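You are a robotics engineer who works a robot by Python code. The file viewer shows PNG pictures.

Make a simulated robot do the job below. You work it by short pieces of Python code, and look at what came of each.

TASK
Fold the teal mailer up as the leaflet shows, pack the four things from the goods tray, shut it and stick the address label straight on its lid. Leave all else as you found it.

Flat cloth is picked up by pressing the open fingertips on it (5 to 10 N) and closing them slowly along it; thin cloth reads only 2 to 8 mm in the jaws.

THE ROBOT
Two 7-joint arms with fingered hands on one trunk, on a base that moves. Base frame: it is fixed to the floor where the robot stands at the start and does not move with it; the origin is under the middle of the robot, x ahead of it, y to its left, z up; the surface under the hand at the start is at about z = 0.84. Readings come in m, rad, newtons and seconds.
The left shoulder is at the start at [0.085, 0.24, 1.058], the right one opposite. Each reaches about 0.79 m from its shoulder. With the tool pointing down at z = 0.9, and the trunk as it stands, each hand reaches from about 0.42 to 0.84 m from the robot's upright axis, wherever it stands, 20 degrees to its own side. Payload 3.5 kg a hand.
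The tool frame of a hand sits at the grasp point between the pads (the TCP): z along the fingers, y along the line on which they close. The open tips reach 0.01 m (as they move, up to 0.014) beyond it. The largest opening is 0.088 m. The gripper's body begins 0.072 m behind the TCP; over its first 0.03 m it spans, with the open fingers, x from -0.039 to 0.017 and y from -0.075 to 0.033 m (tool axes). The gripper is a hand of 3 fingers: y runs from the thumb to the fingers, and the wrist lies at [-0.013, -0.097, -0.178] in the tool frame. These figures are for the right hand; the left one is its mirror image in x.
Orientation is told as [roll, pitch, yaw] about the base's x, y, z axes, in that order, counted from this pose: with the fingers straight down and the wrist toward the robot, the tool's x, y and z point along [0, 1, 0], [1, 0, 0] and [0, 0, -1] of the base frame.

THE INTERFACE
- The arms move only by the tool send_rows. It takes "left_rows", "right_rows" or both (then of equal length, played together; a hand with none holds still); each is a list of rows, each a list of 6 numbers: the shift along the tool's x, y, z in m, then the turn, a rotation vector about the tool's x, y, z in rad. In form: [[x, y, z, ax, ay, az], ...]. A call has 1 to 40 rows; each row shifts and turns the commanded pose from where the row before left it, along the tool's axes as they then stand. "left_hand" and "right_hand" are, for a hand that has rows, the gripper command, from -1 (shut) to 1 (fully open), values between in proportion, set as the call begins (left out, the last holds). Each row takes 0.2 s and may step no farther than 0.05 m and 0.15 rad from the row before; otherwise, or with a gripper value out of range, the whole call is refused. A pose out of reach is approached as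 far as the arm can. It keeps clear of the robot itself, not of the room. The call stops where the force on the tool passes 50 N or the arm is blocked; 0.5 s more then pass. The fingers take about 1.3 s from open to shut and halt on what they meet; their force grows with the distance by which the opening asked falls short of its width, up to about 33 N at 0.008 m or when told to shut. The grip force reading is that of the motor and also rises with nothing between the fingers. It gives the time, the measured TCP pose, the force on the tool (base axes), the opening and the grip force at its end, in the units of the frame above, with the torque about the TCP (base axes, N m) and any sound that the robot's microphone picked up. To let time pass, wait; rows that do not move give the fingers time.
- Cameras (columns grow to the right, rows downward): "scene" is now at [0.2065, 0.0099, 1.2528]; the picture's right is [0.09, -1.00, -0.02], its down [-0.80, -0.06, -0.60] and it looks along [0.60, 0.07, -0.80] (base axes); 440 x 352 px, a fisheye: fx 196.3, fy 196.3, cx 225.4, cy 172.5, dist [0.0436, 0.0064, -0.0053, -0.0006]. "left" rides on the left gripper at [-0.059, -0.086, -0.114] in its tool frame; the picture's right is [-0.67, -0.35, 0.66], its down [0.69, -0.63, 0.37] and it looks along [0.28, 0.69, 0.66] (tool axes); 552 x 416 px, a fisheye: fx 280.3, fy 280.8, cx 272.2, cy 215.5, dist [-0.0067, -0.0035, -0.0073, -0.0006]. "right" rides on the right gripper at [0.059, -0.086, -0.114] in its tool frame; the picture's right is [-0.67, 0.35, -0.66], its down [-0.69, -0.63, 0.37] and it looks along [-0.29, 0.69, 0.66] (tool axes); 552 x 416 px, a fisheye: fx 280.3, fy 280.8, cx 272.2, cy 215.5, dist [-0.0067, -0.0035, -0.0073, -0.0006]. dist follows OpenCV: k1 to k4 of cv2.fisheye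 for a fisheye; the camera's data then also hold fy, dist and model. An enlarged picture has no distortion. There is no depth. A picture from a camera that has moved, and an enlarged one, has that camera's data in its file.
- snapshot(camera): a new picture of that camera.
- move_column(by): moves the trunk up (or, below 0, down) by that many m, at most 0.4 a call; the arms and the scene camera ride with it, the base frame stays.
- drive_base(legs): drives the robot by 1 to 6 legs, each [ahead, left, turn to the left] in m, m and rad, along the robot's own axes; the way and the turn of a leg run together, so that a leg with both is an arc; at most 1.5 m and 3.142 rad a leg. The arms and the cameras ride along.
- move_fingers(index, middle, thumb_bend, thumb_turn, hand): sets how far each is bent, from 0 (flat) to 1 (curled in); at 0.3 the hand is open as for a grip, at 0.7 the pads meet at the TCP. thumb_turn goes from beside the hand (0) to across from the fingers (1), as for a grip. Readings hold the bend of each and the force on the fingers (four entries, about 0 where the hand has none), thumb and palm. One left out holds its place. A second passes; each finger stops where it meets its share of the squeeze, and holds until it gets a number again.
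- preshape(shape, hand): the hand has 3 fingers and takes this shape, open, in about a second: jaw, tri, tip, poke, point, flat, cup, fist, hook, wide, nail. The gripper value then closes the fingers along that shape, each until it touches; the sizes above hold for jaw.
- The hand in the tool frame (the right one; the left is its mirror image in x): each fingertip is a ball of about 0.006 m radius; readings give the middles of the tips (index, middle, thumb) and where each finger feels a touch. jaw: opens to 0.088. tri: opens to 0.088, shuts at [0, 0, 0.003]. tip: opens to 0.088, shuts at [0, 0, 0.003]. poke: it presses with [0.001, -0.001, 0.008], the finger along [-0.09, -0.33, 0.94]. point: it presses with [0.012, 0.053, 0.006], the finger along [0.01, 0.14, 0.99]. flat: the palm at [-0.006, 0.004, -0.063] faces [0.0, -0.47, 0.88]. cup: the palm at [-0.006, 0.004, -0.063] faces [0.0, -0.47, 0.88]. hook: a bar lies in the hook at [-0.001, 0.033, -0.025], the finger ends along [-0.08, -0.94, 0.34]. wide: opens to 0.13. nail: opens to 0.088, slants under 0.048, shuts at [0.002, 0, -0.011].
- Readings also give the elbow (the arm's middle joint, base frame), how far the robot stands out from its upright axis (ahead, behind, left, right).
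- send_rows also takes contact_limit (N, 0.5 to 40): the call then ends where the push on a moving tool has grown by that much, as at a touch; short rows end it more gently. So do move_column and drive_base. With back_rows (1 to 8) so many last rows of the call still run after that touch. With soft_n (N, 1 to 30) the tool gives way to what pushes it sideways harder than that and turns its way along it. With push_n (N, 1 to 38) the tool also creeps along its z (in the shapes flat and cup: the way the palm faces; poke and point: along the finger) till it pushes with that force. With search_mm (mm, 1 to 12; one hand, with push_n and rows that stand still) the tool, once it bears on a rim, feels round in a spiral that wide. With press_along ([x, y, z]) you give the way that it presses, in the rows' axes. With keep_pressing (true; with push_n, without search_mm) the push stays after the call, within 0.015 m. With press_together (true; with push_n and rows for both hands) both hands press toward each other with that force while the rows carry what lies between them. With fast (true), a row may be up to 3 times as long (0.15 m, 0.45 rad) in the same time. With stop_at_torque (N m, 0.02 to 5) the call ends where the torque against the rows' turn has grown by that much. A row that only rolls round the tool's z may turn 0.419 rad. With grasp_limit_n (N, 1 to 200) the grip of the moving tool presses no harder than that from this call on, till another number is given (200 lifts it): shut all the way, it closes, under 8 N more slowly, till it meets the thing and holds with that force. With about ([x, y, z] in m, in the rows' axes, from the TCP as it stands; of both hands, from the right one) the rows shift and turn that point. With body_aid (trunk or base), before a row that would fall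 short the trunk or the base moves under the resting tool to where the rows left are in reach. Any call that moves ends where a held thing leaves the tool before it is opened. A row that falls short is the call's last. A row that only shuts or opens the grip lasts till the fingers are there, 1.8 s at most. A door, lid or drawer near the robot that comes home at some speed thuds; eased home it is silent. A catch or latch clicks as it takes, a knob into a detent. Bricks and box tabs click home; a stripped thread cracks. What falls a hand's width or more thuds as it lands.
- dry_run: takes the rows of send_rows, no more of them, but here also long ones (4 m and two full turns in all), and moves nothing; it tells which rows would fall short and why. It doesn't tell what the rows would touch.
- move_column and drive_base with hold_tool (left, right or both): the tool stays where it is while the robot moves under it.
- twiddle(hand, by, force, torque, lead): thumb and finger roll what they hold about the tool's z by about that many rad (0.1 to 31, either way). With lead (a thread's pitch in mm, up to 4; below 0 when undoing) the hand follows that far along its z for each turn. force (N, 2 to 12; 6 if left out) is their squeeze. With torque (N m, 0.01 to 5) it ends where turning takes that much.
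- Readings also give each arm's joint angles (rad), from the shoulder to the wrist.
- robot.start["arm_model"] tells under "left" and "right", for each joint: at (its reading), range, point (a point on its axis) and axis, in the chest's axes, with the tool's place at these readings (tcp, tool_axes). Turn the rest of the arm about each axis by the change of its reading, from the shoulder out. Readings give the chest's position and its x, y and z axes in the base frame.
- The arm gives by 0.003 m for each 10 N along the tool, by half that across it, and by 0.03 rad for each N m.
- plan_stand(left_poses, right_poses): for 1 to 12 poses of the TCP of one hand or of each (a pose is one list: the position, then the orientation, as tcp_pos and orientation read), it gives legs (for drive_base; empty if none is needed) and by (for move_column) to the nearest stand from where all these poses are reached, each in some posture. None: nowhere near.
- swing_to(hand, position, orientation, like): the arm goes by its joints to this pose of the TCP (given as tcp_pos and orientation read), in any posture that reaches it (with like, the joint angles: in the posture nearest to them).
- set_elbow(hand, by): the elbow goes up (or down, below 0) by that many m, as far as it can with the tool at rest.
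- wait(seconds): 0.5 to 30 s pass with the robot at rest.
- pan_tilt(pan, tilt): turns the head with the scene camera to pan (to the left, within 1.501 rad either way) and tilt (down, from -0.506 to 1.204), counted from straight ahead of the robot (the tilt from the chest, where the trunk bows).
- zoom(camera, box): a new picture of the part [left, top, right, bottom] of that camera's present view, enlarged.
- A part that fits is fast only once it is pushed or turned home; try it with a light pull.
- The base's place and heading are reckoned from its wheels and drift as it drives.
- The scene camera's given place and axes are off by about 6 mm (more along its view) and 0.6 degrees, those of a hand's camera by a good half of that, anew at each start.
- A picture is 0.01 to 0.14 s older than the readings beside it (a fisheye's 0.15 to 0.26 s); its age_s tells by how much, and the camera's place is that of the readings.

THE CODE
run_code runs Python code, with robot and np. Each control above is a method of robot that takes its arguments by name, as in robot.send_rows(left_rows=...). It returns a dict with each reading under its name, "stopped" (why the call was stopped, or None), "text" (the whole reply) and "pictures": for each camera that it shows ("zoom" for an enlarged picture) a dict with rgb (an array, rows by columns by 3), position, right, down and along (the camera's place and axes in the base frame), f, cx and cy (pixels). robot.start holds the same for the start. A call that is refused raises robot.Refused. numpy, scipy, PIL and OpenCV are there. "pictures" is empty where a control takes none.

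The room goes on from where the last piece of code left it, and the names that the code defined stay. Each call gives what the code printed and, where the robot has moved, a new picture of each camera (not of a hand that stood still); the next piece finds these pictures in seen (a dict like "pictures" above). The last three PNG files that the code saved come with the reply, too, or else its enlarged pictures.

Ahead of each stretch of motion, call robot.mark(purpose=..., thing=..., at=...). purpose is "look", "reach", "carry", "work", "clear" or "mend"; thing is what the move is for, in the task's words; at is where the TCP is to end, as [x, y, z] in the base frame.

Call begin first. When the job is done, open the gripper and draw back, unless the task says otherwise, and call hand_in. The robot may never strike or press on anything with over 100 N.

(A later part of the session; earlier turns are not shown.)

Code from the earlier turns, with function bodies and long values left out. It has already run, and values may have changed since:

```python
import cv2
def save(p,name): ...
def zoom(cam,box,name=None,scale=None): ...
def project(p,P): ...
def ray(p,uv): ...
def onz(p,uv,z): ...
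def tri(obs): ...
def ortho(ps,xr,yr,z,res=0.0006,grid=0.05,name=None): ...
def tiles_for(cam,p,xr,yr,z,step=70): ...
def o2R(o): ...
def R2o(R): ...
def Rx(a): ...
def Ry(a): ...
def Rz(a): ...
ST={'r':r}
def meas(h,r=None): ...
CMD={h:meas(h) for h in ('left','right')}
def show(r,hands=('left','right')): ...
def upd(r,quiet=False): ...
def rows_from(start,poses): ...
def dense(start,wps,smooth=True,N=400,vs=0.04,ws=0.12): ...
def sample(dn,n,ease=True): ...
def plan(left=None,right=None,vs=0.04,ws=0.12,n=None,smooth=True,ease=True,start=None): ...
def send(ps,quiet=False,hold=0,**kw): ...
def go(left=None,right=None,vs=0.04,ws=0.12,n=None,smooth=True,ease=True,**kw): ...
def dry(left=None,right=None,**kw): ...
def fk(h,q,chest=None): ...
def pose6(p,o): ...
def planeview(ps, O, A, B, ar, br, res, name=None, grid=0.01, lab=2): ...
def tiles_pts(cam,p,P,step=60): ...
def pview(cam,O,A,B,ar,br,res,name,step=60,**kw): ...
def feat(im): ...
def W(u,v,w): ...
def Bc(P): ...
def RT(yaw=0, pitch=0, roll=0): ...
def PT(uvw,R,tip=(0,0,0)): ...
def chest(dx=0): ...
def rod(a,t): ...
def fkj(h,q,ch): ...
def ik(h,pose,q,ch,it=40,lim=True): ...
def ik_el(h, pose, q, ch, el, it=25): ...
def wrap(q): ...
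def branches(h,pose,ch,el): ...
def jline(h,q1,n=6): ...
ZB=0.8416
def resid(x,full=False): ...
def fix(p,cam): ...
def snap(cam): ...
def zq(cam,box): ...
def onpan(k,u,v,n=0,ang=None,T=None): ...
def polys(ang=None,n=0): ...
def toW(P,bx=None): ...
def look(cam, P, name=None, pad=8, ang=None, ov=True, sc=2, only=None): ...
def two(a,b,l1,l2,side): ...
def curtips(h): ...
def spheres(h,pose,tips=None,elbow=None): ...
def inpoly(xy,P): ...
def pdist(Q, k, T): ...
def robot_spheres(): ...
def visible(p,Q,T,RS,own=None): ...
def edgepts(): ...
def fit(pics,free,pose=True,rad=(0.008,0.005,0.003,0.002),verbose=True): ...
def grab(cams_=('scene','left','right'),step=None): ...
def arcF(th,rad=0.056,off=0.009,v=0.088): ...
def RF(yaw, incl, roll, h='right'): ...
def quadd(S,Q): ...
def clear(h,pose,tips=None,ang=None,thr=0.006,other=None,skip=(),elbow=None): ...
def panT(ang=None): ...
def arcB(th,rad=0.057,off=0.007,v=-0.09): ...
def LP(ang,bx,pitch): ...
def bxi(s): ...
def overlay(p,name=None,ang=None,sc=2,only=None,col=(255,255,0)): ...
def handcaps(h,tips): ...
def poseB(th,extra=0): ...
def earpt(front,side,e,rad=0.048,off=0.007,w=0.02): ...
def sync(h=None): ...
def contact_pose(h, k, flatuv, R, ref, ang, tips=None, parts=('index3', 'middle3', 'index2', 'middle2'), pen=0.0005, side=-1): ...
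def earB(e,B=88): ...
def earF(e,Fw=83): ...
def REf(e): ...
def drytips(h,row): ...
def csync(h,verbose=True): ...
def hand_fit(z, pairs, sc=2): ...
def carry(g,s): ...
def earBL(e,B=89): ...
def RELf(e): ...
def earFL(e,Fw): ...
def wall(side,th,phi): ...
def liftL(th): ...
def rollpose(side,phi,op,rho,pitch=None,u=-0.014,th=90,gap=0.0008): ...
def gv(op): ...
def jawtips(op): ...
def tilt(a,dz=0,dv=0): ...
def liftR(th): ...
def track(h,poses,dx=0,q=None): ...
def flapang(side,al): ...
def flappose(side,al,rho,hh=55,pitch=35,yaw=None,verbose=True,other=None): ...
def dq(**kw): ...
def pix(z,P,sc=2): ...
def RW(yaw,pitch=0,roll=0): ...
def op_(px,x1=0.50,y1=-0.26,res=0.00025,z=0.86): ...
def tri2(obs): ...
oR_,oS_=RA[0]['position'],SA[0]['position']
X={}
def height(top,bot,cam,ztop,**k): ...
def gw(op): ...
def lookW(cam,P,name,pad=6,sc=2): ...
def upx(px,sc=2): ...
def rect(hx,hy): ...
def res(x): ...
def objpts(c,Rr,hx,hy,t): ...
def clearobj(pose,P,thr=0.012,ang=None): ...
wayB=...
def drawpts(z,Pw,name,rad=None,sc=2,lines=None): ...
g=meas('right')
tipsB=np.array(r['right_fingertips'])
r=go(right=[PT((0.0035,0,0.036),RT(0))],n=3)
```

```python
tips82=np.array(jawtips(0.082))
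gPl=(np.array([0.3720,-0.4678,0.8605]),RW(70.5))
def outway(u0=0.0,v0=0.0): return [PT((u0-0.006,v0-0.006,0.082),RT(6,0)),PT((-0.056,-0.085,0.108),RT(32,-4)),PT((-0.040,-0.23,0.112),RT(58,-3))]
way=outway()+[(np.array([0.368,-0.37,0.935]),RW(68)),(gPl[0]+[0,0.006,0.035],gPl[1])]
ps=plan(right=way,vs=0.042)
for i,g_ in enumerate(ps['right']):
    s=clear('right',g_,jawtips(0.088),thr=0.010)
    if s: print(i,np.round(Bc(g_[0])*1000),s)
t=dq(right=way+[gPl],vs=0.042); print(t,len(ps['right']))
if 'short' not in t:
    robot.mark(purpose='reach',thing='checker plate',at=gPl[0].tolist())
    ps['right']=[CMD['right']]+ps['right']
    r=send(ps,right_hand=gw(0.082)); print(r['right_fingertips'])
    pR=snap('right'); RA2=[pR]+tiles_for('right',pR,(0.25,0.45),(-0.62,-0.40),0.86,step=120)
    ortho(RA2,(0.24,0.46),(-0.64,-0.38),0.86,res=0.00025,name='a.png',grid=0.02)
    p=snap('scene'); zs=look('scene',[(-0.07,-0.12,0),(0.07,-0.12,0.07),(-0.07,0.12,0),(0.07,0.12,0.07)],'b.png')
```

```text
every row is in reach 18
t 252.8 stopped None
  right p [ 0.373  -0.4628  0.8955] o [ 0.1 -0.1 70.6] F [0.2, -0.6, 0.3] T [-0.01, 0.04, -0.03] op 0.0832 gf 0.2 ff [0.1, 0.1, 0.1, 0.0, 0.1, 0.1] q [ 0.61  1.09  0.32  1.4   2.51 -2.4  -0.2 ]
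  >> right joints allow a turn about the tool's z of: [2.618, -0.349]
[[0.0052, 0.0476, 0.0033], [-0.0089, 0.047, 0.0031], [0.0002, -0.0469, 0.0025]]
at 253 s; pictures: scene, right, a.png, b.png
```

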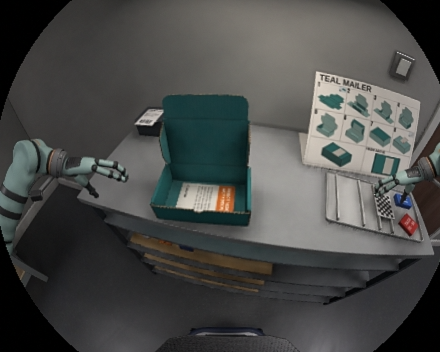

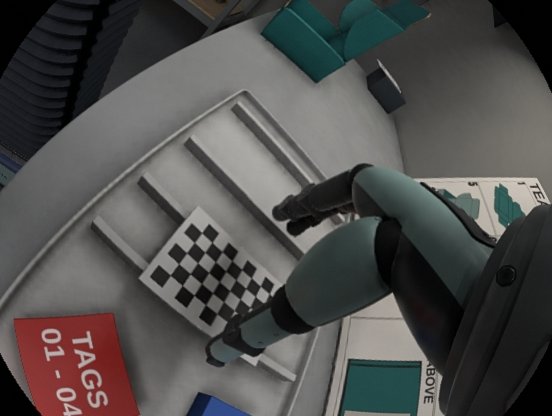

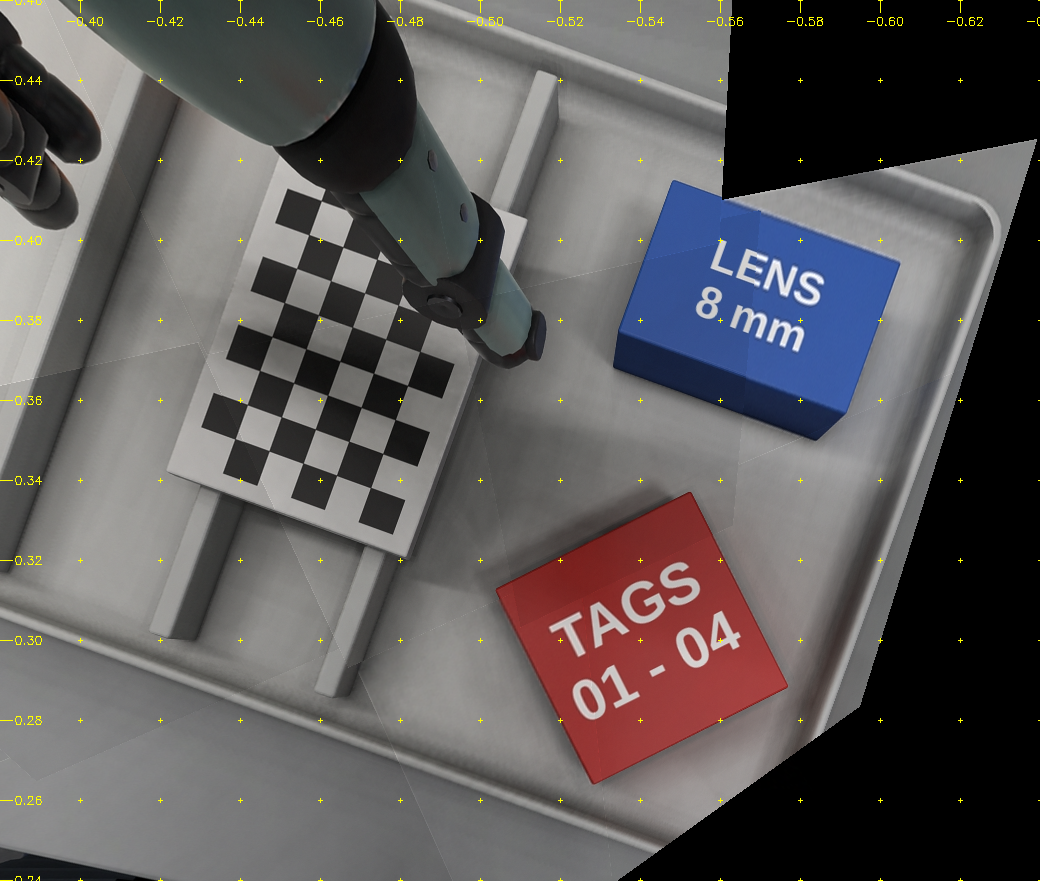

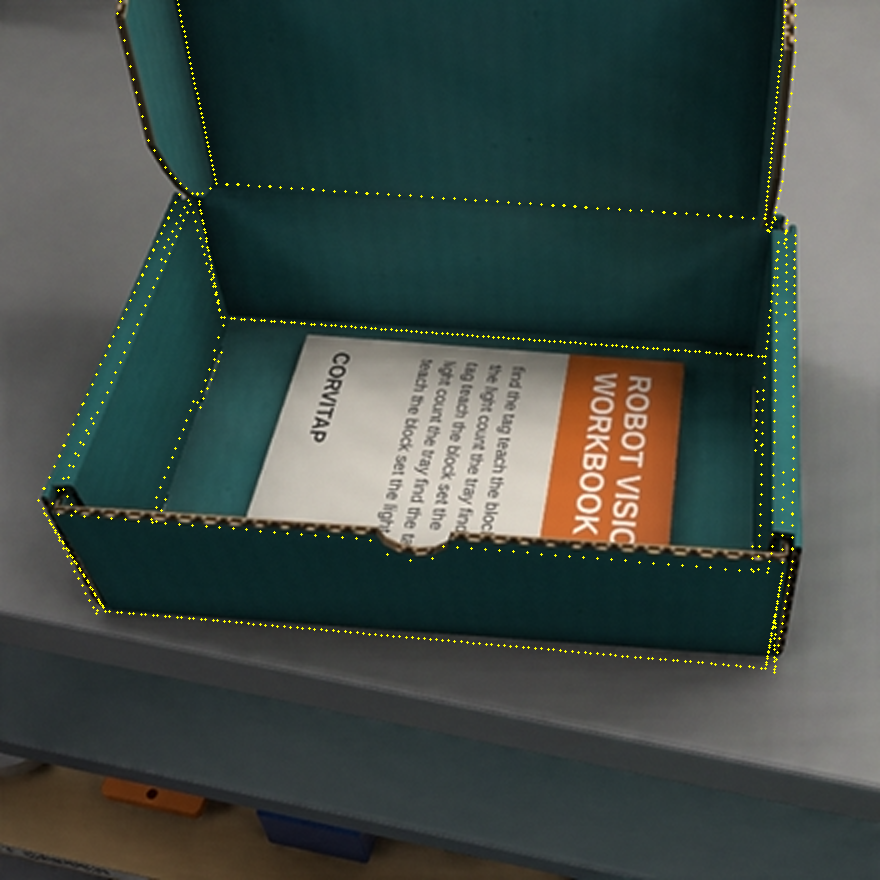

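```python
o2=RA2[0]['position']; print(o2)
f2=lambda px:(o2,op_(px,0.46,-0.38)); f1=lambda px:(oR_,op_(px)); fS=lambda px:(oS_,op_(px,0.56,-0.22,0.0004)); fS2=lambda px:(oS_,op_(px))
G={'plate nl':[f2((167,471)),f1((651,637)),fS2((654,646))],'plate nr':[f2((407,557)),f1((890,721)),fS2((893,731))],'plate fr':[f2((527,219)),f1((1009,386)),fS2((1013,394))],
'lens nl':[f2((619,331)),f1((1106,501)),fS2((1117,504))],'lens fl':[f2((674,181)),f1((1160,351)),fS2((1170,355))],'lens fr':[f2((900,263)),fS((972,423))],'lens nr':[f2((847,412)),fS((939,516))],'lens b':[f2((613,368)),f1((1069,521)),fS2((1027,548))],
'tags l':[f2((497,590)),f1((972,754)),fS2((966,765))],'tags f':[f2((690,492)),fS((828,569))],'tags r':[f2((787,686)),fS((889,691))],'tags n':[f2((593,783)),fS((764,751))]}
for k,ob in G.items():
    X[k],e=tri2(ob); print(k,np.round(X[k],4),np.round(np.array(e)*1000,1), 'hand only',np.round(tri2(ob[:2])[0],4) if len(ob)==3 else '')
pics=grab(('scene','left')); fit(pics,['F','B','lid','dR','dL'],rad=(0.005,0.003,0.002))
print([np.round(Bc(onz(zs,upx(px),ZB+0.006))*1000,1) for px in ((306,336),(684,362))])
```

```text
[ 0.2924 -0.5218  1.0067]
plate nl [ 0.3402 -0.4229  0.8609] [1.6 0.4 2. ] hand only [ 0.3411 -0.4228  0.8616]
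plate nr [ 0.3191 -0.4824  0.8606] [1.5 0.6 2.1] hand only [ 0.32   -0.4821  0.8615]
plate fr [ 0.4022 -0.5118  0.8618] [1.3 0.6 1.7] hand only [ 0.4031 -0.5117  0.862 ]
lens nl [ 0.3732 -0.5343  0.8642] [1.4 0.3 1.6] hand only [ 0.3737 -0.534   0.8651]
lens fl [ 0.4097 -0.5475  0.8643] [1.1 0.4 1.4] hand only [ 0.4103 -0.5474  0.8647]
lens fr [ 0.3885 -0.6013  0.8658] [1.4 1.4] hand only 
lens nr [ 0.353  -0.5896  0.8645] [1.9 1.9] hand only 
lens b [ 0.3733 -0.5344  0.8468] [1.3 0.5 1.8] hand only [ 0.3739 -0.5341  0.8476]
tags l [ 0.3115 -0.5042  0.8576] [1.4 0.2 1.5] hand only [ 0.3122 -0.5039  0.8581]
tags f [ 0.3353 -0.553   0.8589] [2. 2.] hand only 
tags r [ 0.2866 -0.5788  0.8569] [2. 2.] hand only 
tags n [ 0.2621 -0.529   0.8566] [1.6 1.6] hand only 
fit c [0.415  0.0568 0.8416] yaw -4.51 {'F': (np.float64(87.4), 158), 'B': (np.float64(81.3), 67), 'lid': (np.float64(3.0), 0), 'dR': (np.float64(88.7), 92), 'dL': (np.float64(96.0), 52)} n 892 inl 0.79
[array([53.6, 71.3,  6. ]), array([ 52.4, -77.1,   6. ])]
at 253 s; pictures: 1547_zoom.png, 1548_zoom.png, 1549_zoom.png
```

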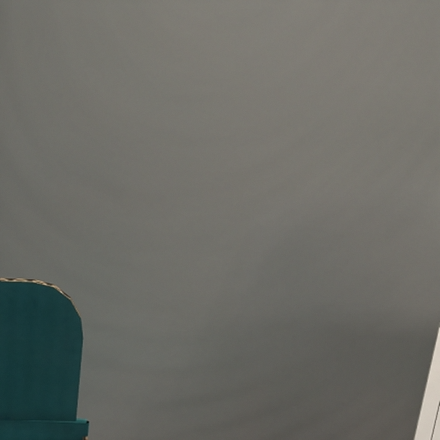

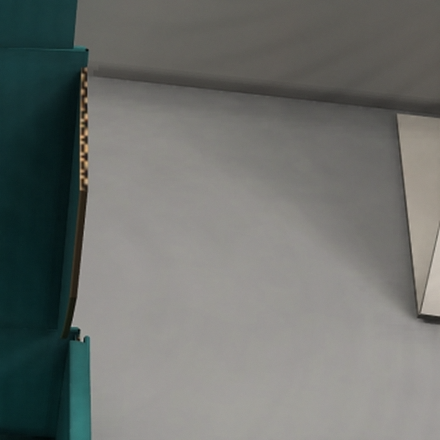

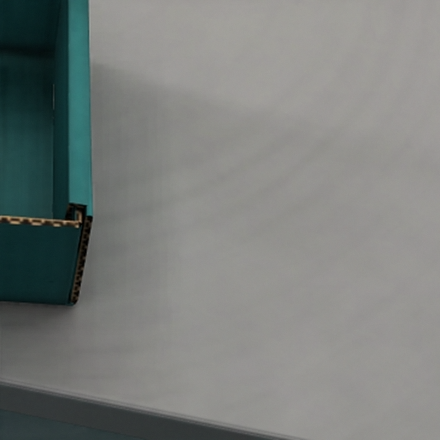

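```python
csync('right')
gPl=(np.array([0.3721,-0.4672,0.8622]),RW(70.6))
r=go(right=[gPl],vs=0.012)
r=send({'right':[gPl]},hold=2,right_hand=-1,grasp_limit_n=10)
g=meas('right'); print(g[0]+np.array(r['right_fingertips'])@g[1].T)
robot.mark(purpose='carry',thing='checker plate',at=W(0,0.026,0.016).tolist())
r=go(right=[(gPl[0]+[-0.002,0.006,0.035],gPl[1])],vs=0.014)
p=snap('right'); save(cv2.resize(p['rgb'],None,fx=2,fy=2,interpolation=cv2.INTER_CUBIC),'a.png')
g=meas('right'); zs=lookW('scene',g[0]+np.array([[0.05,0.05,0],[-0.05,-0.05,0],[0.05,-0.05,0.0],[-0.05,0.05,0]]),'b.png')
```

```text
right cmd shift [ 0.0003 -0.0005 -0.0002] rot [-0.0001  0.0003  0.0001] vs measured [-0.0007  0.0005 -0.0002]
t 253.8 stopped None
  right p [ 0.3719 -0.468   0.8616] o [ 0.1 -0.2 70.6] F [-0.4, -0.7, 0.1] T [-0.01, -0.01, 0.0] op 0.0832 gf 0.0 ff [0.1, 0.1, 0.0, 0.1, 0.0, 0.0] q [ 0.58  1.    0.36  1.39  2.43 -2.42 -0.26]
  >> right joints allow a turn about the tool's z of: [2.269, -0.524]
t 255.5 stopped None
  right p [ 0.3718 -0.4679  0.8618] o [ 0.1 -0.1 70.6] F [-1.0, 0.1, 0.2] T [0.01, 0.0, 0.01] op 0.0616 gf 9.8 ff [5.3, 3.3, 0.1, 0.0, 8.5, 0.1] q [ 0.58  1.    0.36  1.39  2.43 -2.42 -0.26]
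  >> right_touch: [[0.0047, 0.03, 0.0032], [-0.0096, 0.0297, 0.003], [0.0, -0.0339, 0.0037]]
  >> right joints allow a turn about the tool's z of: [2.269, -0.524]
[[ 0.3786 -0.4341  0.8587]
 [ 0.391  -0.4384  0.8592]
 [ 0.3591 -0.5035  0.8583]]
t 256.6 stopped None
  right p [ 0.3705 -0.4607  0.8971] o [ 0.1 -0.1 70.6] F [0.2, -0.4, -0.4] T [0.03, -0.01, 0.01] op 0.0603 gf 9.6 ff [5.3, 3.5, 0.0, 0.0, 8.9, 0.1] q [ 0.59  1.09  0.32  1.42  2.52 -2.39 -0.2 ]
  >> right_touch: [[0.005, 0.0302, 0.0034], [-0.0089, 0.0287, 0.0029], [-0.0001, -0.0336, 0.0033]]
  >> right joints allow a turn about the tool's z of: [2.618, -0.349]
at 257 s; pictures: scene, right, a.png, b.png
```

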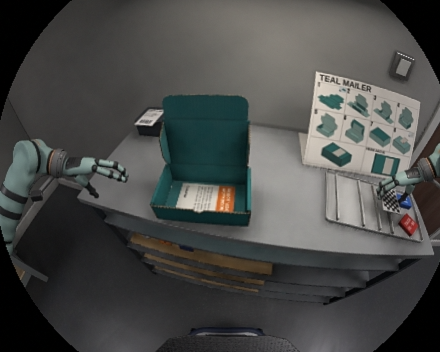

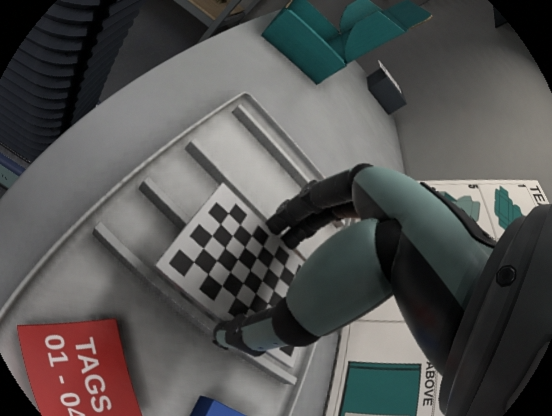

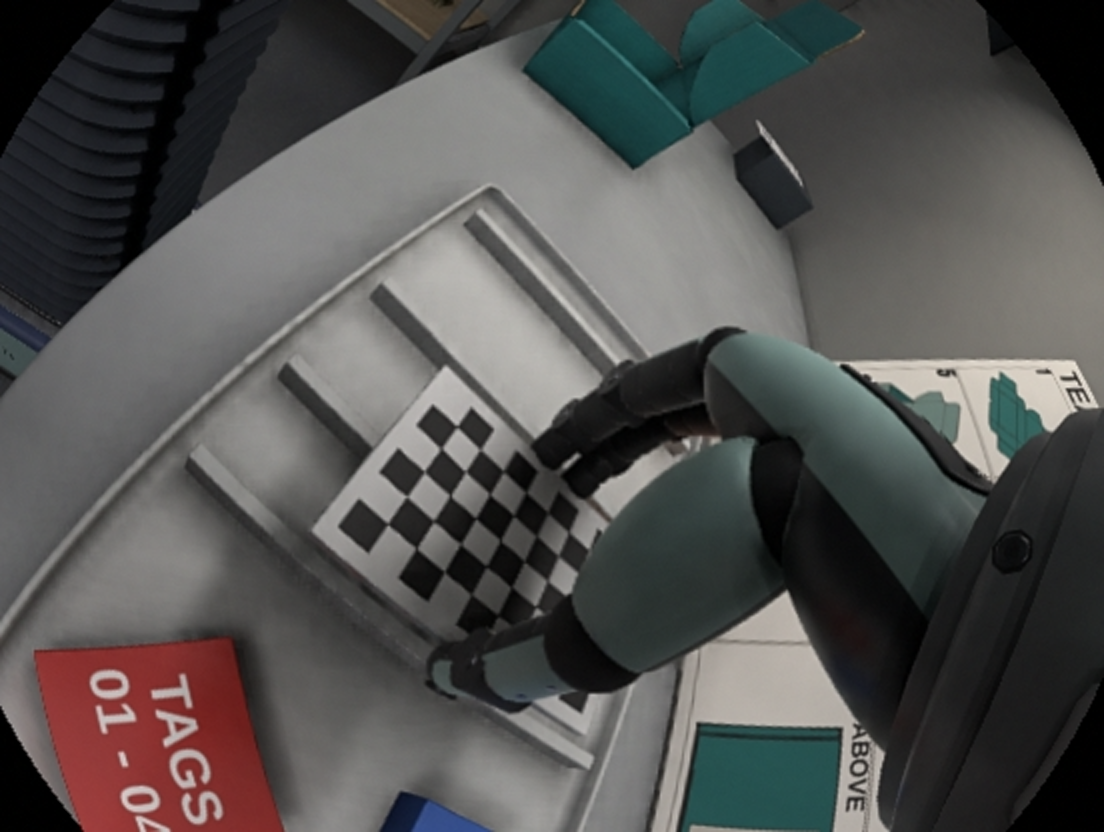

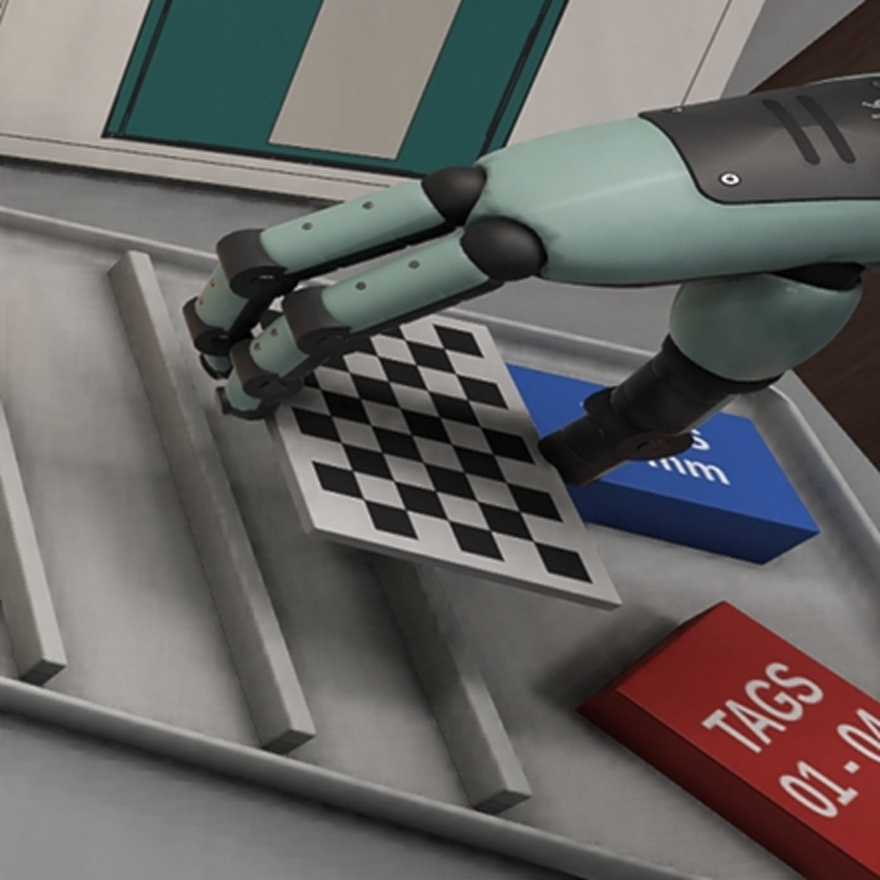

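```python
tipsP=np.array(ST['r']['right_fingertips']); plP=objpts(np.array([0,-0.002,0.001]),np.eye(3),0.045,0.032,0.004)
way=[(np.array([0.372,-0.37,0.932]),RW(60)),PT((-0.030,-0.23,0.104),RT(38)),PT((-0.044,-0.10,0.102),RT(12)),PT((-0.020,0.004,0.094),RT(1)),PT((0.001,0.026,0.062),RT(0)),PT((0.002,0.026,0.026),RT(0))]
ps=plan(right=way,vs=0.036,ws=0.10)
for i,g_ in enumerate(ps['right']):
    s=clear('right',g_,tipsP,thr=0.012)+' '+clearobj(g_,plP)
    if s.strip(): print(i,np.round(Bc(g_[0])*1000),s)
t=dq(right=way,vs=0.036,ws=0.10); print(t,len(ps['right']))
if 'short' not in t:
    r=send(ps)
    r=go(right=[PT((0.002,0.026,0.013),RT(0))],n=4,ease=False,contact_limit=2.5)
    print(Bc(meas('right')[0])*1000)
```

```text
every row is in reach 20
t 261.7 stopped None
  right p [0.4183 0.0827 0.8679] o [-0.2 -0.1 -4.5] F [0.5, 0.5, 0.0] T [0.0, -0.02, 0.01] op 0.0597 gf 10.0 ff [5.5, 3.4, 0.0, 0.0, 8.9, 0.0] q [ 1.57  0.3  -1.1   1.61  1.44 -2.2   2.3 ]
  >> right_touch: [[0.005, 0.0296, 0.0028], [-0.009, 0.0295, 0.0019], [0.0006, -0.034, 0.0029]]
  >> right joints allow a turn about the tool's z of: [0.524, -2.618]
t 263.1 stopped stopped in row 4 (right hand): the force on the tool changed by as much as was asked; the commanded pose now lies on the row's line, as far along as the tool got
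  right p [0.4195 0.0824 0.8594] o [-0.3 -0.1 -4.5] F [-0.2, -0.3, 0.7] T [0.0, 0.01, -0.03] op 0.0596 gf 10.1 ff [5.7, 4.1, 0.0, 0.0, 9.1, 0.1] q [ 1.55  0.3  -1.1   1.61  1.41 -2.18  2.29]
  >> right_touch: [[0.0048, 0.0302, 0.003], [-0.0084, 0.0298, 0.0039], [0.0005, -0.0337, 0.0029]]
  >> right joints allow a turn about the tool's z of: [0.524, -2.793]
  >> stopped in row 4 (right hand): the force on the tool changed by as much as was asked; the commanded pose now lies on the row's line, as far along as the tool got
[ 2.4493 25.8497 17.8   ]
at 263 s; pictures: scene, right
```

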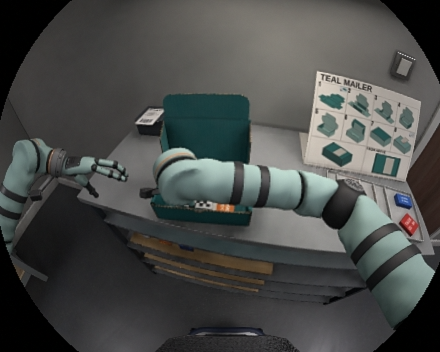

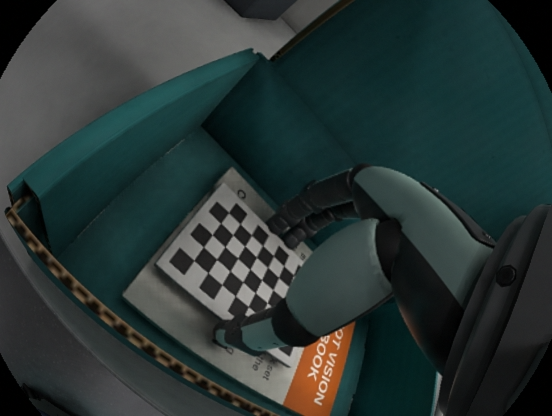

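```python
csync('right',False); c=CMD['right']
gLe=(np.array([0.3822,-0.5686,0.8625]),RW(-20.1))
way=[PT((0.0,0.022,0.06),RT(0)),PT((-0.018,0.0,0.092),RT(0)),PT((-0.036,-0.10,0.102),RT(-2)),PT((0.0,-0.26,0.10),RT(-8)),(np.array([0.385,-0.44,0.925]),RW(-18)),(gLe[0]+[-0.001,0.006,0.036],gLe[1])]
ps=plan(right=way,vs=0.044)
for i,g_ in enumerate(ps['right']):
    s=clear('right',g_,jawtips(0.074),thr=0.012)
    if s: print(i,np.round(Bc(g_[0])*1000),s)
t=dq(right=way+[gLe],vs=0.044); print(t,len(ps['right']))
if 'short' not in t:
    robot.mark(purpose='clear',thing='checker plate',at=way[0][0].tolist())
    r=send({'right':[c,c]},right_hand=gw(0.074),quiet=True)
    robot.mark(purpose='reach',thing='lens box',at=gLe[0].tolist())
    r=send({'right':ps['right'][:5]},quiet=True)
    r=send({'right':ps['right'][5:]},right_hand=gw(0.054)); print(r['right_fingertips'])
    pR=snap('right'); RA3=[pR]+tiles_for('right',pR,(0.25,0.45),(-0.62,-0.49),0.86,step=120)
    ortho(RA3,(0.24,0.46),(-0.64,-0.38),0.86,res=0.00025,name='a.png',grid=0.02)
    zs=look('scene',[(-0.07,-0.12,0),(0.07,-0.12,0.07),(-0.07,0.12,0),(0.07,0.12,0.07)],'b.png')
```

```text
4 [ -35. -106.  102.] index2/dR 11, index1/dR 11
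every row is in reach 18
t 269.8 stopped None
  right p [ 0.3816 -0.5631  0.8981] o [  0.1   0.1 -20.1] F [1.0, -0.5, -0.9] T [0.02, 0.01, 0.0] op 0.0544 gf 0.1 ff [0.0, 0.0, 0.1, 0.0, 0.0, 0.0] q [ 0.1   1.4   0.4   1.7   1.57 -1.47  0.88]
  >> right joints allow a turn about the tool's z of: [1.396, -1.92]
[[0.0059, 0.0329, 0.0036], [-0.0092, 0.0328, 0.0026], [0.0006, -0.0334, 0.0029]]
at 270 s; pictures: scene, right, a.png, b.png
```

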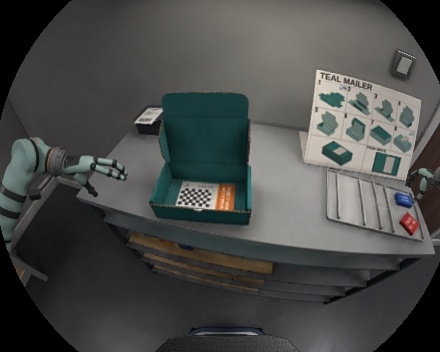

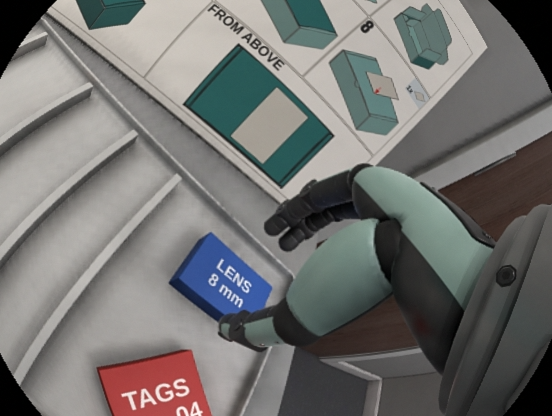

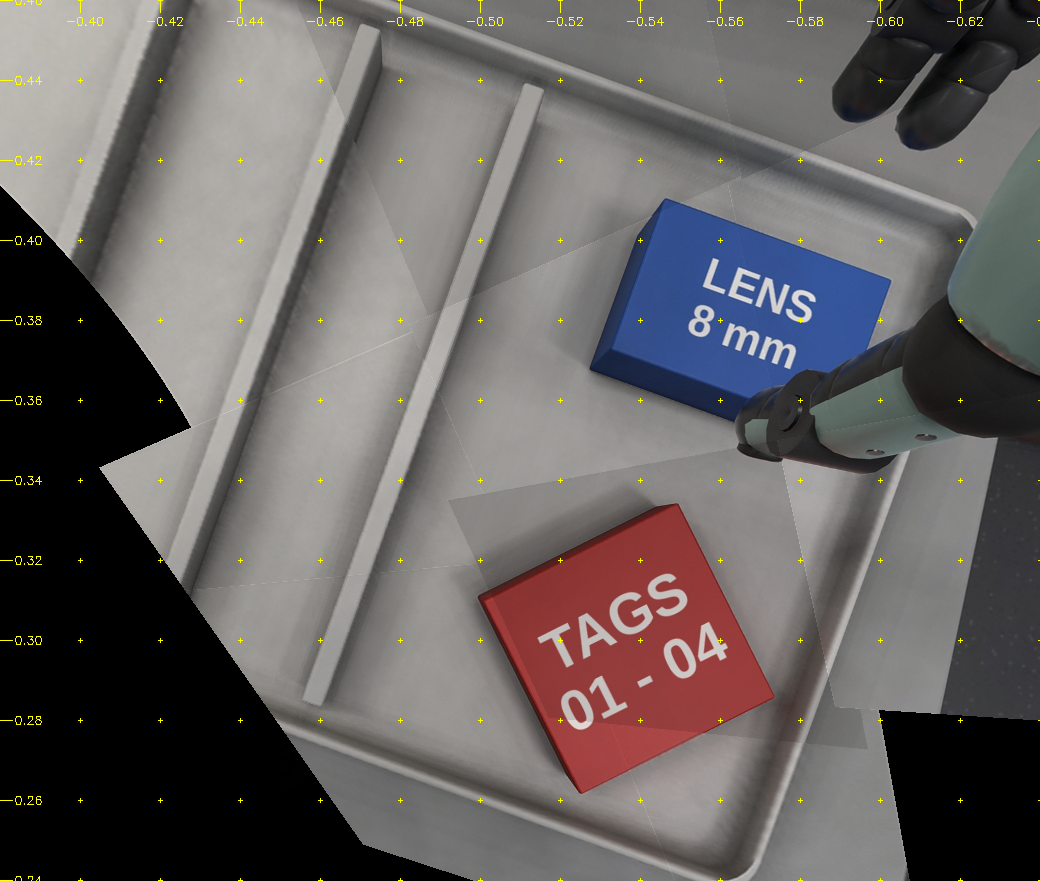

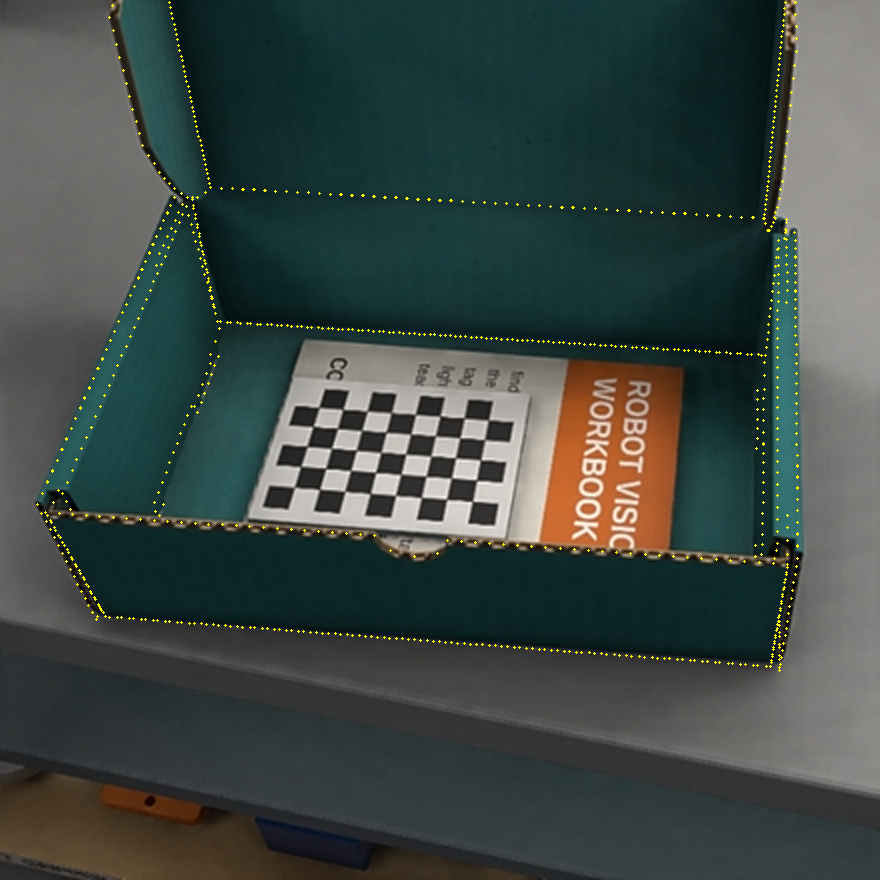

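```python
zL=zq('right',[175,25,345,195]); save(cv2.resize(zL['rgb'],None,fx=2,fy=2,interpolation=cv2.INTER_CUBIC),'a.png')
z8=zq('right',[320,35,440,150]); save(cv2.resize(z8['rgb'],None,fx=2,fy=2,interpolation=cv2.INTER_CUBIC),'b.png')
csync('right',False)
gLe=(np.array([0.3810,-0.5670,0.8625]),RW(-20.1))
r=go(right=[gLe],vs=0.012,quiet=True)
r=send({'right':[gLe]},hold=2,right_hand=-1,grasp_limit_n=10)
print(onz(RA3[0],(0,0),0.86) if False else '', [np.round(Bc(onz(zs,upx(px),ZB+0.0095))*1000,1) for px in ((294,378),(530,392),(517,537))])
```

```text
t 272.8 stopped None
  right p [ 0.3815 -0.5657  0.8619] o [  0.    0.1 -20. ] F [0.1, -0.2, 0.4] T [0.02, -0.01, 0.02] op 0.0336 gf 9.7 ff [5.7, 3.5, 0.1, 0.0, 9.2, 0.0] q [ 0.1   1.33  0.35  1.69  1.48 -1.4   0.84]
  >> right_touch: [[0.005, 0.0193, 0.0027], [-0.0092, 0.0189, 0.0046], [0.0001, -0.0208, 0.0011]]
  >> right joints allow a turn about the tool's z of: [1.571, -1.92]
 [array([31.9, 69.1,  9.5]), array([ 32.4, -20.4,   9.5]), array([-31.4, -23.9,   9.5])]
at 273 s; pictures: scene, right, a.png, b.png
```

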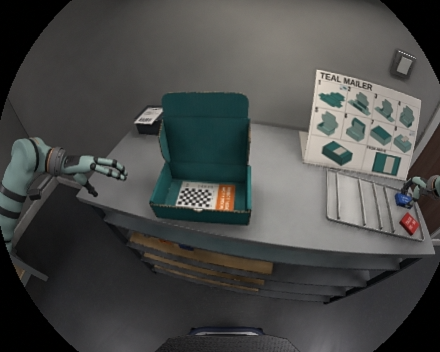

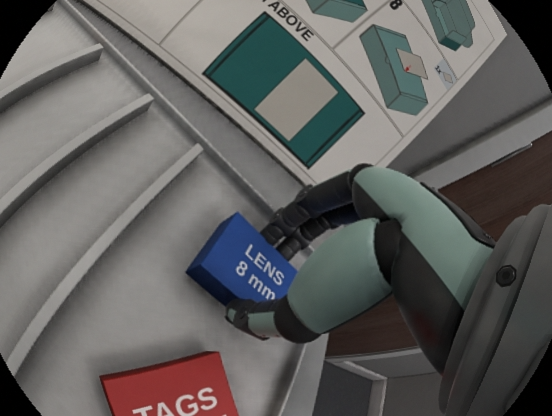

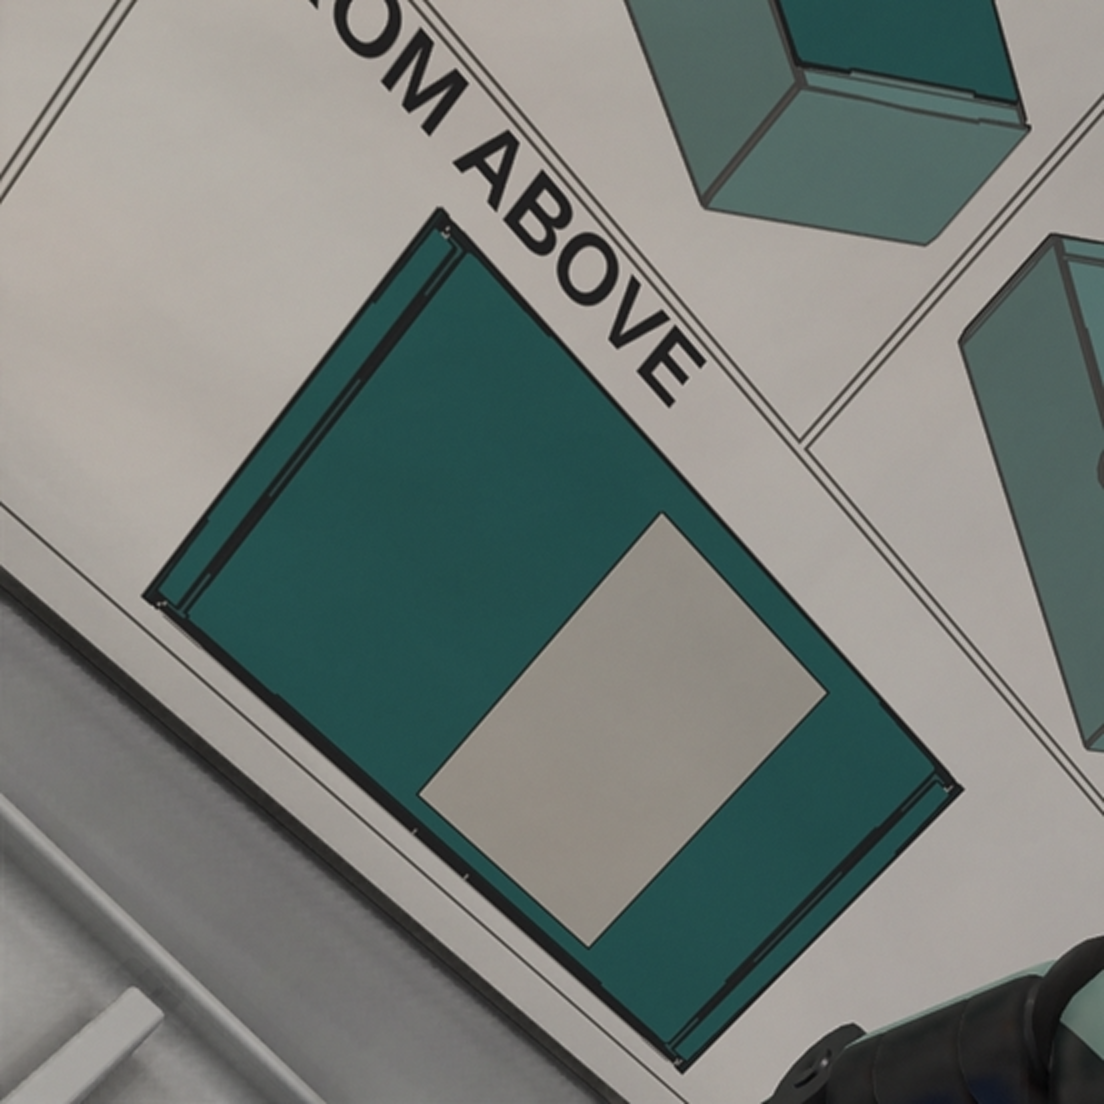

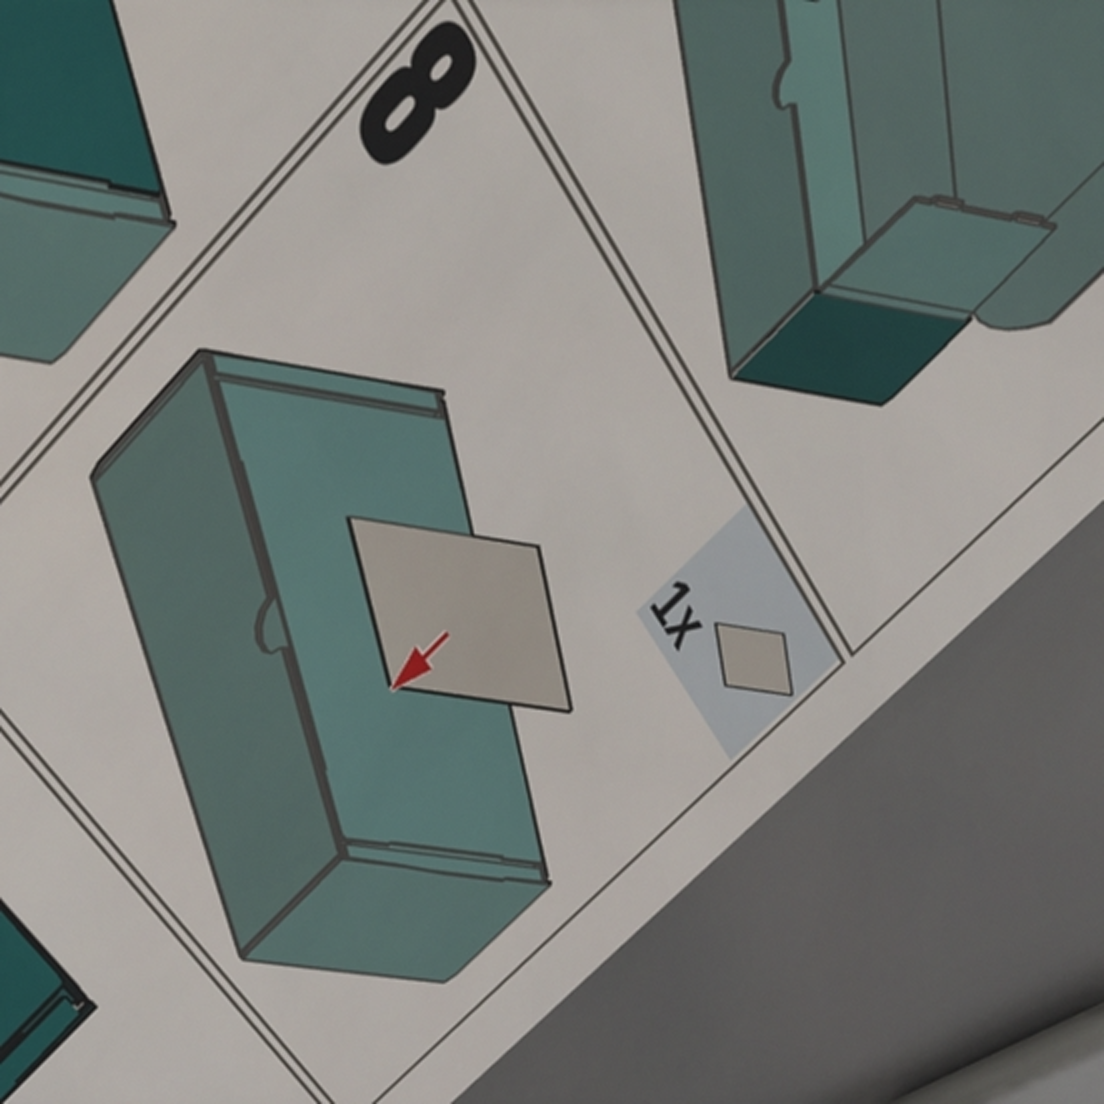

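```python
Hh=cv2.getPerspectiveTransform(np.float32([(441,211),(960,790),(683,1069),(146,596)]),np.float32([(68.3,114.7),(68.3,-114.7),(-68.3,-114.7),(-68.3,114.7)]))
LABT=cv2.perspectiveTransform(np.float32([[(662,513),(828,692),(589,948),(417,794)]]),Hh)[0]; print(LABT,LABT.mean(0))
g=meas('right'); p=snap('right'); q_=[g[1].T@(onz(p,px,0.8645)-g[0]) for px in ((237,213),(199,264))]; print(q_)
xoff=np.mean([a[0] for a in q_])-0.030; print('lens centre x in hand',xoff)
tipsP=np.array(ST['r']['right_fingertips']); leP=objpts(np.array([xoff,-0.002,-0.002]),np.eye(3),0.03,0.02,0.0185)
vL=-0.056-xoff
way=[(gLe[0]+[0,0.003,0.03],gLe[1]),(np.array([0.385,-0.45,0.935]),RW(-18)),PT((0.0,-0.26,0.108),RT(-8)),PT((-0.026,-0.125,0.108),RT(-2)),PT((-0.018,-0.066,0.100),RT(0)),PT((0.0,vL,0.066),RT(0)),PT((0.002,vL,0.032),RT(0))]
ps=plan(right=way,vs=0.036,ws=0.10)
for i,g_ in enumerate(ps['right']):
    s=clear('right',g_,tipsP,thr=0.012)+' '+clearobj(g_,leP)
    if s.strip(): print(i,np.round(Bc(g_[0])*1000),s)
t=dq(right=way,vs=0.036,ws=0.10); print(t,len(ps['right']))
```

```text
[[ 57.5142  18.0861]
 [ 58.0524 -57.8708]
 [-58.1361 -58.2993]
 [-58.1434  18.4625]] [ -0.1782 -19.9054]
[array([ 0.0274,  0.0149, -0.0026]), array([ 0.0287, -0.0229, -0.0026])]
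lens centre x in hand -0.0019419786514747114
0 [  15. -623.   41.]  middle3/TRAY 12 
every row is in reach 21
at 273 s; pictures: scene
```

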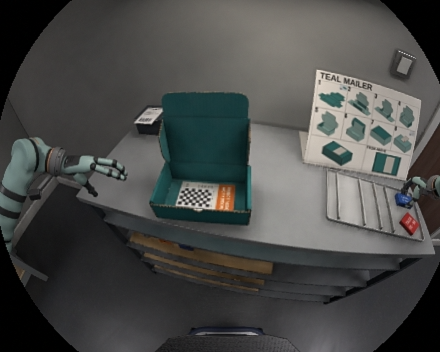

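```python
robot.mark(purpose='carry',thing='lens box',at=W(0.002,vL,0.022).tolist())
r=send(ps)
r=go(right=[PT((0.002,vL,0.019),RT(0))],n=4,ease=False,contact_limit=2.5)
print(Bc(meas('right')[0])*1000)
```

```text
t 278.1 stopped None
  right p [0.4145 0.0029 0.8741] o [-0.1  0.2 -4.6] F [-0.9, -1.0, 0.2] T [-0.02, 0.03, 0.01] op 0.0332 gf 10.2 ff [5.6, 3.6, 0.0, 0.1, 9.1, 0.0] q [ 1.47  0.54 -1.04  1.88  1.5  -2.24  2.3 ]
  >> right_touch: [[0.0048, 0.0185, 0.0029], [-0.0085, 0.0196, 0.0039], [0.0, -0.0205, 0.0027]]
  >> right joints allow a turn about the tool's z of: [1.047, -2.967]
t 279.4 stopped stopped in row 4 (right hand): the force on the tool changed by as much as was asked; the commanded pose now lies on the row's line, as far along as the tool got
  right p [0.4153 0.0031 0.8681] o [-0.1  0.1 -4.6] F [0.1, -0.4, 2.0] T [0.03, -0.03, 0.01] op 0.0332 gf 10.0 ff [5.7, 3.6, 0.0, 0.0, 9.2, 0.1] q [ 1.46  0.53 -1.04  1.87  1.48 -2.23  2.3 ]
  >> right_touch: [[0.005, 0.0186, 0.0033], [-0.0098, 0.0191, 0.0039], [-0.0004, -0.0207, 0.0026]]
  >> right joints allow a turn about the tool's z of: [0.524, -2.967]
  >> stopped in row 4 (right hand): the force on the tool changed by as much as was asked; the commanded pose now lies on the row's line, as far along as the tool got
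[  4.4959 -53.5351  26.5   ]
at 279 s; pictures: scene, right
```

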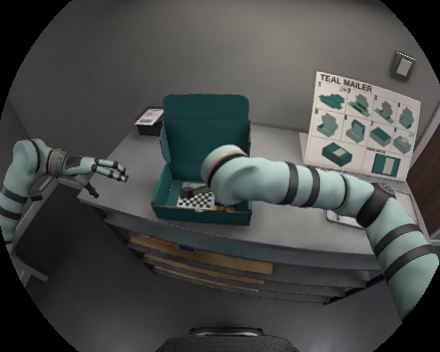

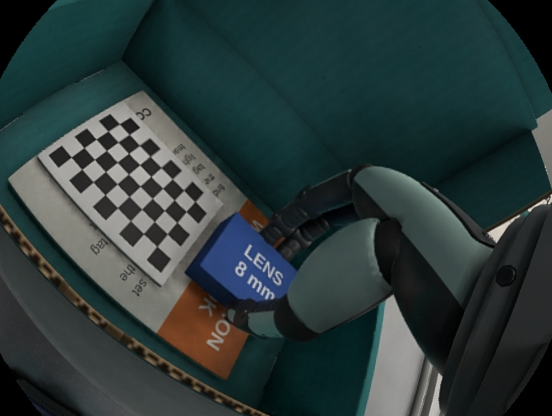

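```python
z=zq('right',[150,180,290,320]); save(cv2.resize(z['rgb'],None,fx=1.5,fy=1.5,interpolation=cv2.INTER_CUBIC),'a.png')
csync('right',False); c=CMD['right']
gTa=(np.array([0.2990,-0.5395,0.8580]),RW(25.6))
way=[PT((0.002,vL,0.065),RT(0)),PT((-0.022,-0.066,0.094),RT(0)),PT((-0.040,-0.135,0.102),RT(4)),PT((-0.020,-0.28,0.098),RT(14)),(np.array([0.325,-0.44,0.922]),RW(21)),(gTa[0]+[0.001,0.006,0.036],gTa[1])]
ps=plan(right=way,vs=0.044)
for i,g_ in enumerate(ps['right']):
    s=clear('right',g_,jawtips(0.068),thr=0.012)
    if s: print(i,np.round(Bc(g_[0])*1000),s)
t=dq(right=way+[gTa],vs=0.044); print(t,len(ps['right']))
if 'short' not in t:
    robot.mark(purpose='clear',thing='lens box',at=way[0][0].tolist())
    r=send({'right':[c,c]},right_hand=gw(0.068),quiet=True)
    robot.mark(purpose='reach',thing='tag box',at=gTa[0].tolist())
    r=send(ps); print(r['right_fingertips'])
    pR=snap('right'); RA4=[pR]+tiles_for('right',pR,(0.23,0.36),(-0.60,-0.48),0.86,step=120)
    ortho(RA4,(0.22,0.40),(-0.62,-0.44),0.857,res=0.00025,name='b.png',grid=0.02)
    zs=look('scene',[(-0.07,-0.12,0),(0.07,-0.12,0.07),(-0.07,0.12,0),(0.07,0.12,0.07)],'c.png')
```

```text
2 [-34. -92.  99.] middle1/dR 11, middle2/dR 11
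every row is in reach 16
t 285.5 stopped None
  right p [ 0.3009 -0.5328  0.8932] o [ 0.2  0.1 25.8] F [-0.8, -0.1, 0.4] T [-0.01, 0.0, 0.0] op 0.0689 gf 0.1 ff [0.1, 0.0, 0.0, 0.1, 0.1, 0.0] q [ 0.11  1.04  0.77  1.74  2.09 -2.01  0.13]
  >> right joints allow a turn about the tool's z of: [2.094, -1.047]
[[0.0053, 0.0398, 0.0031], [-0.0093, 0.0406, 0.004], [-0.0001, -0.0404, 0.0035]]
at 286 s; pictures: scene, right, a.png, b.png, c.png
```

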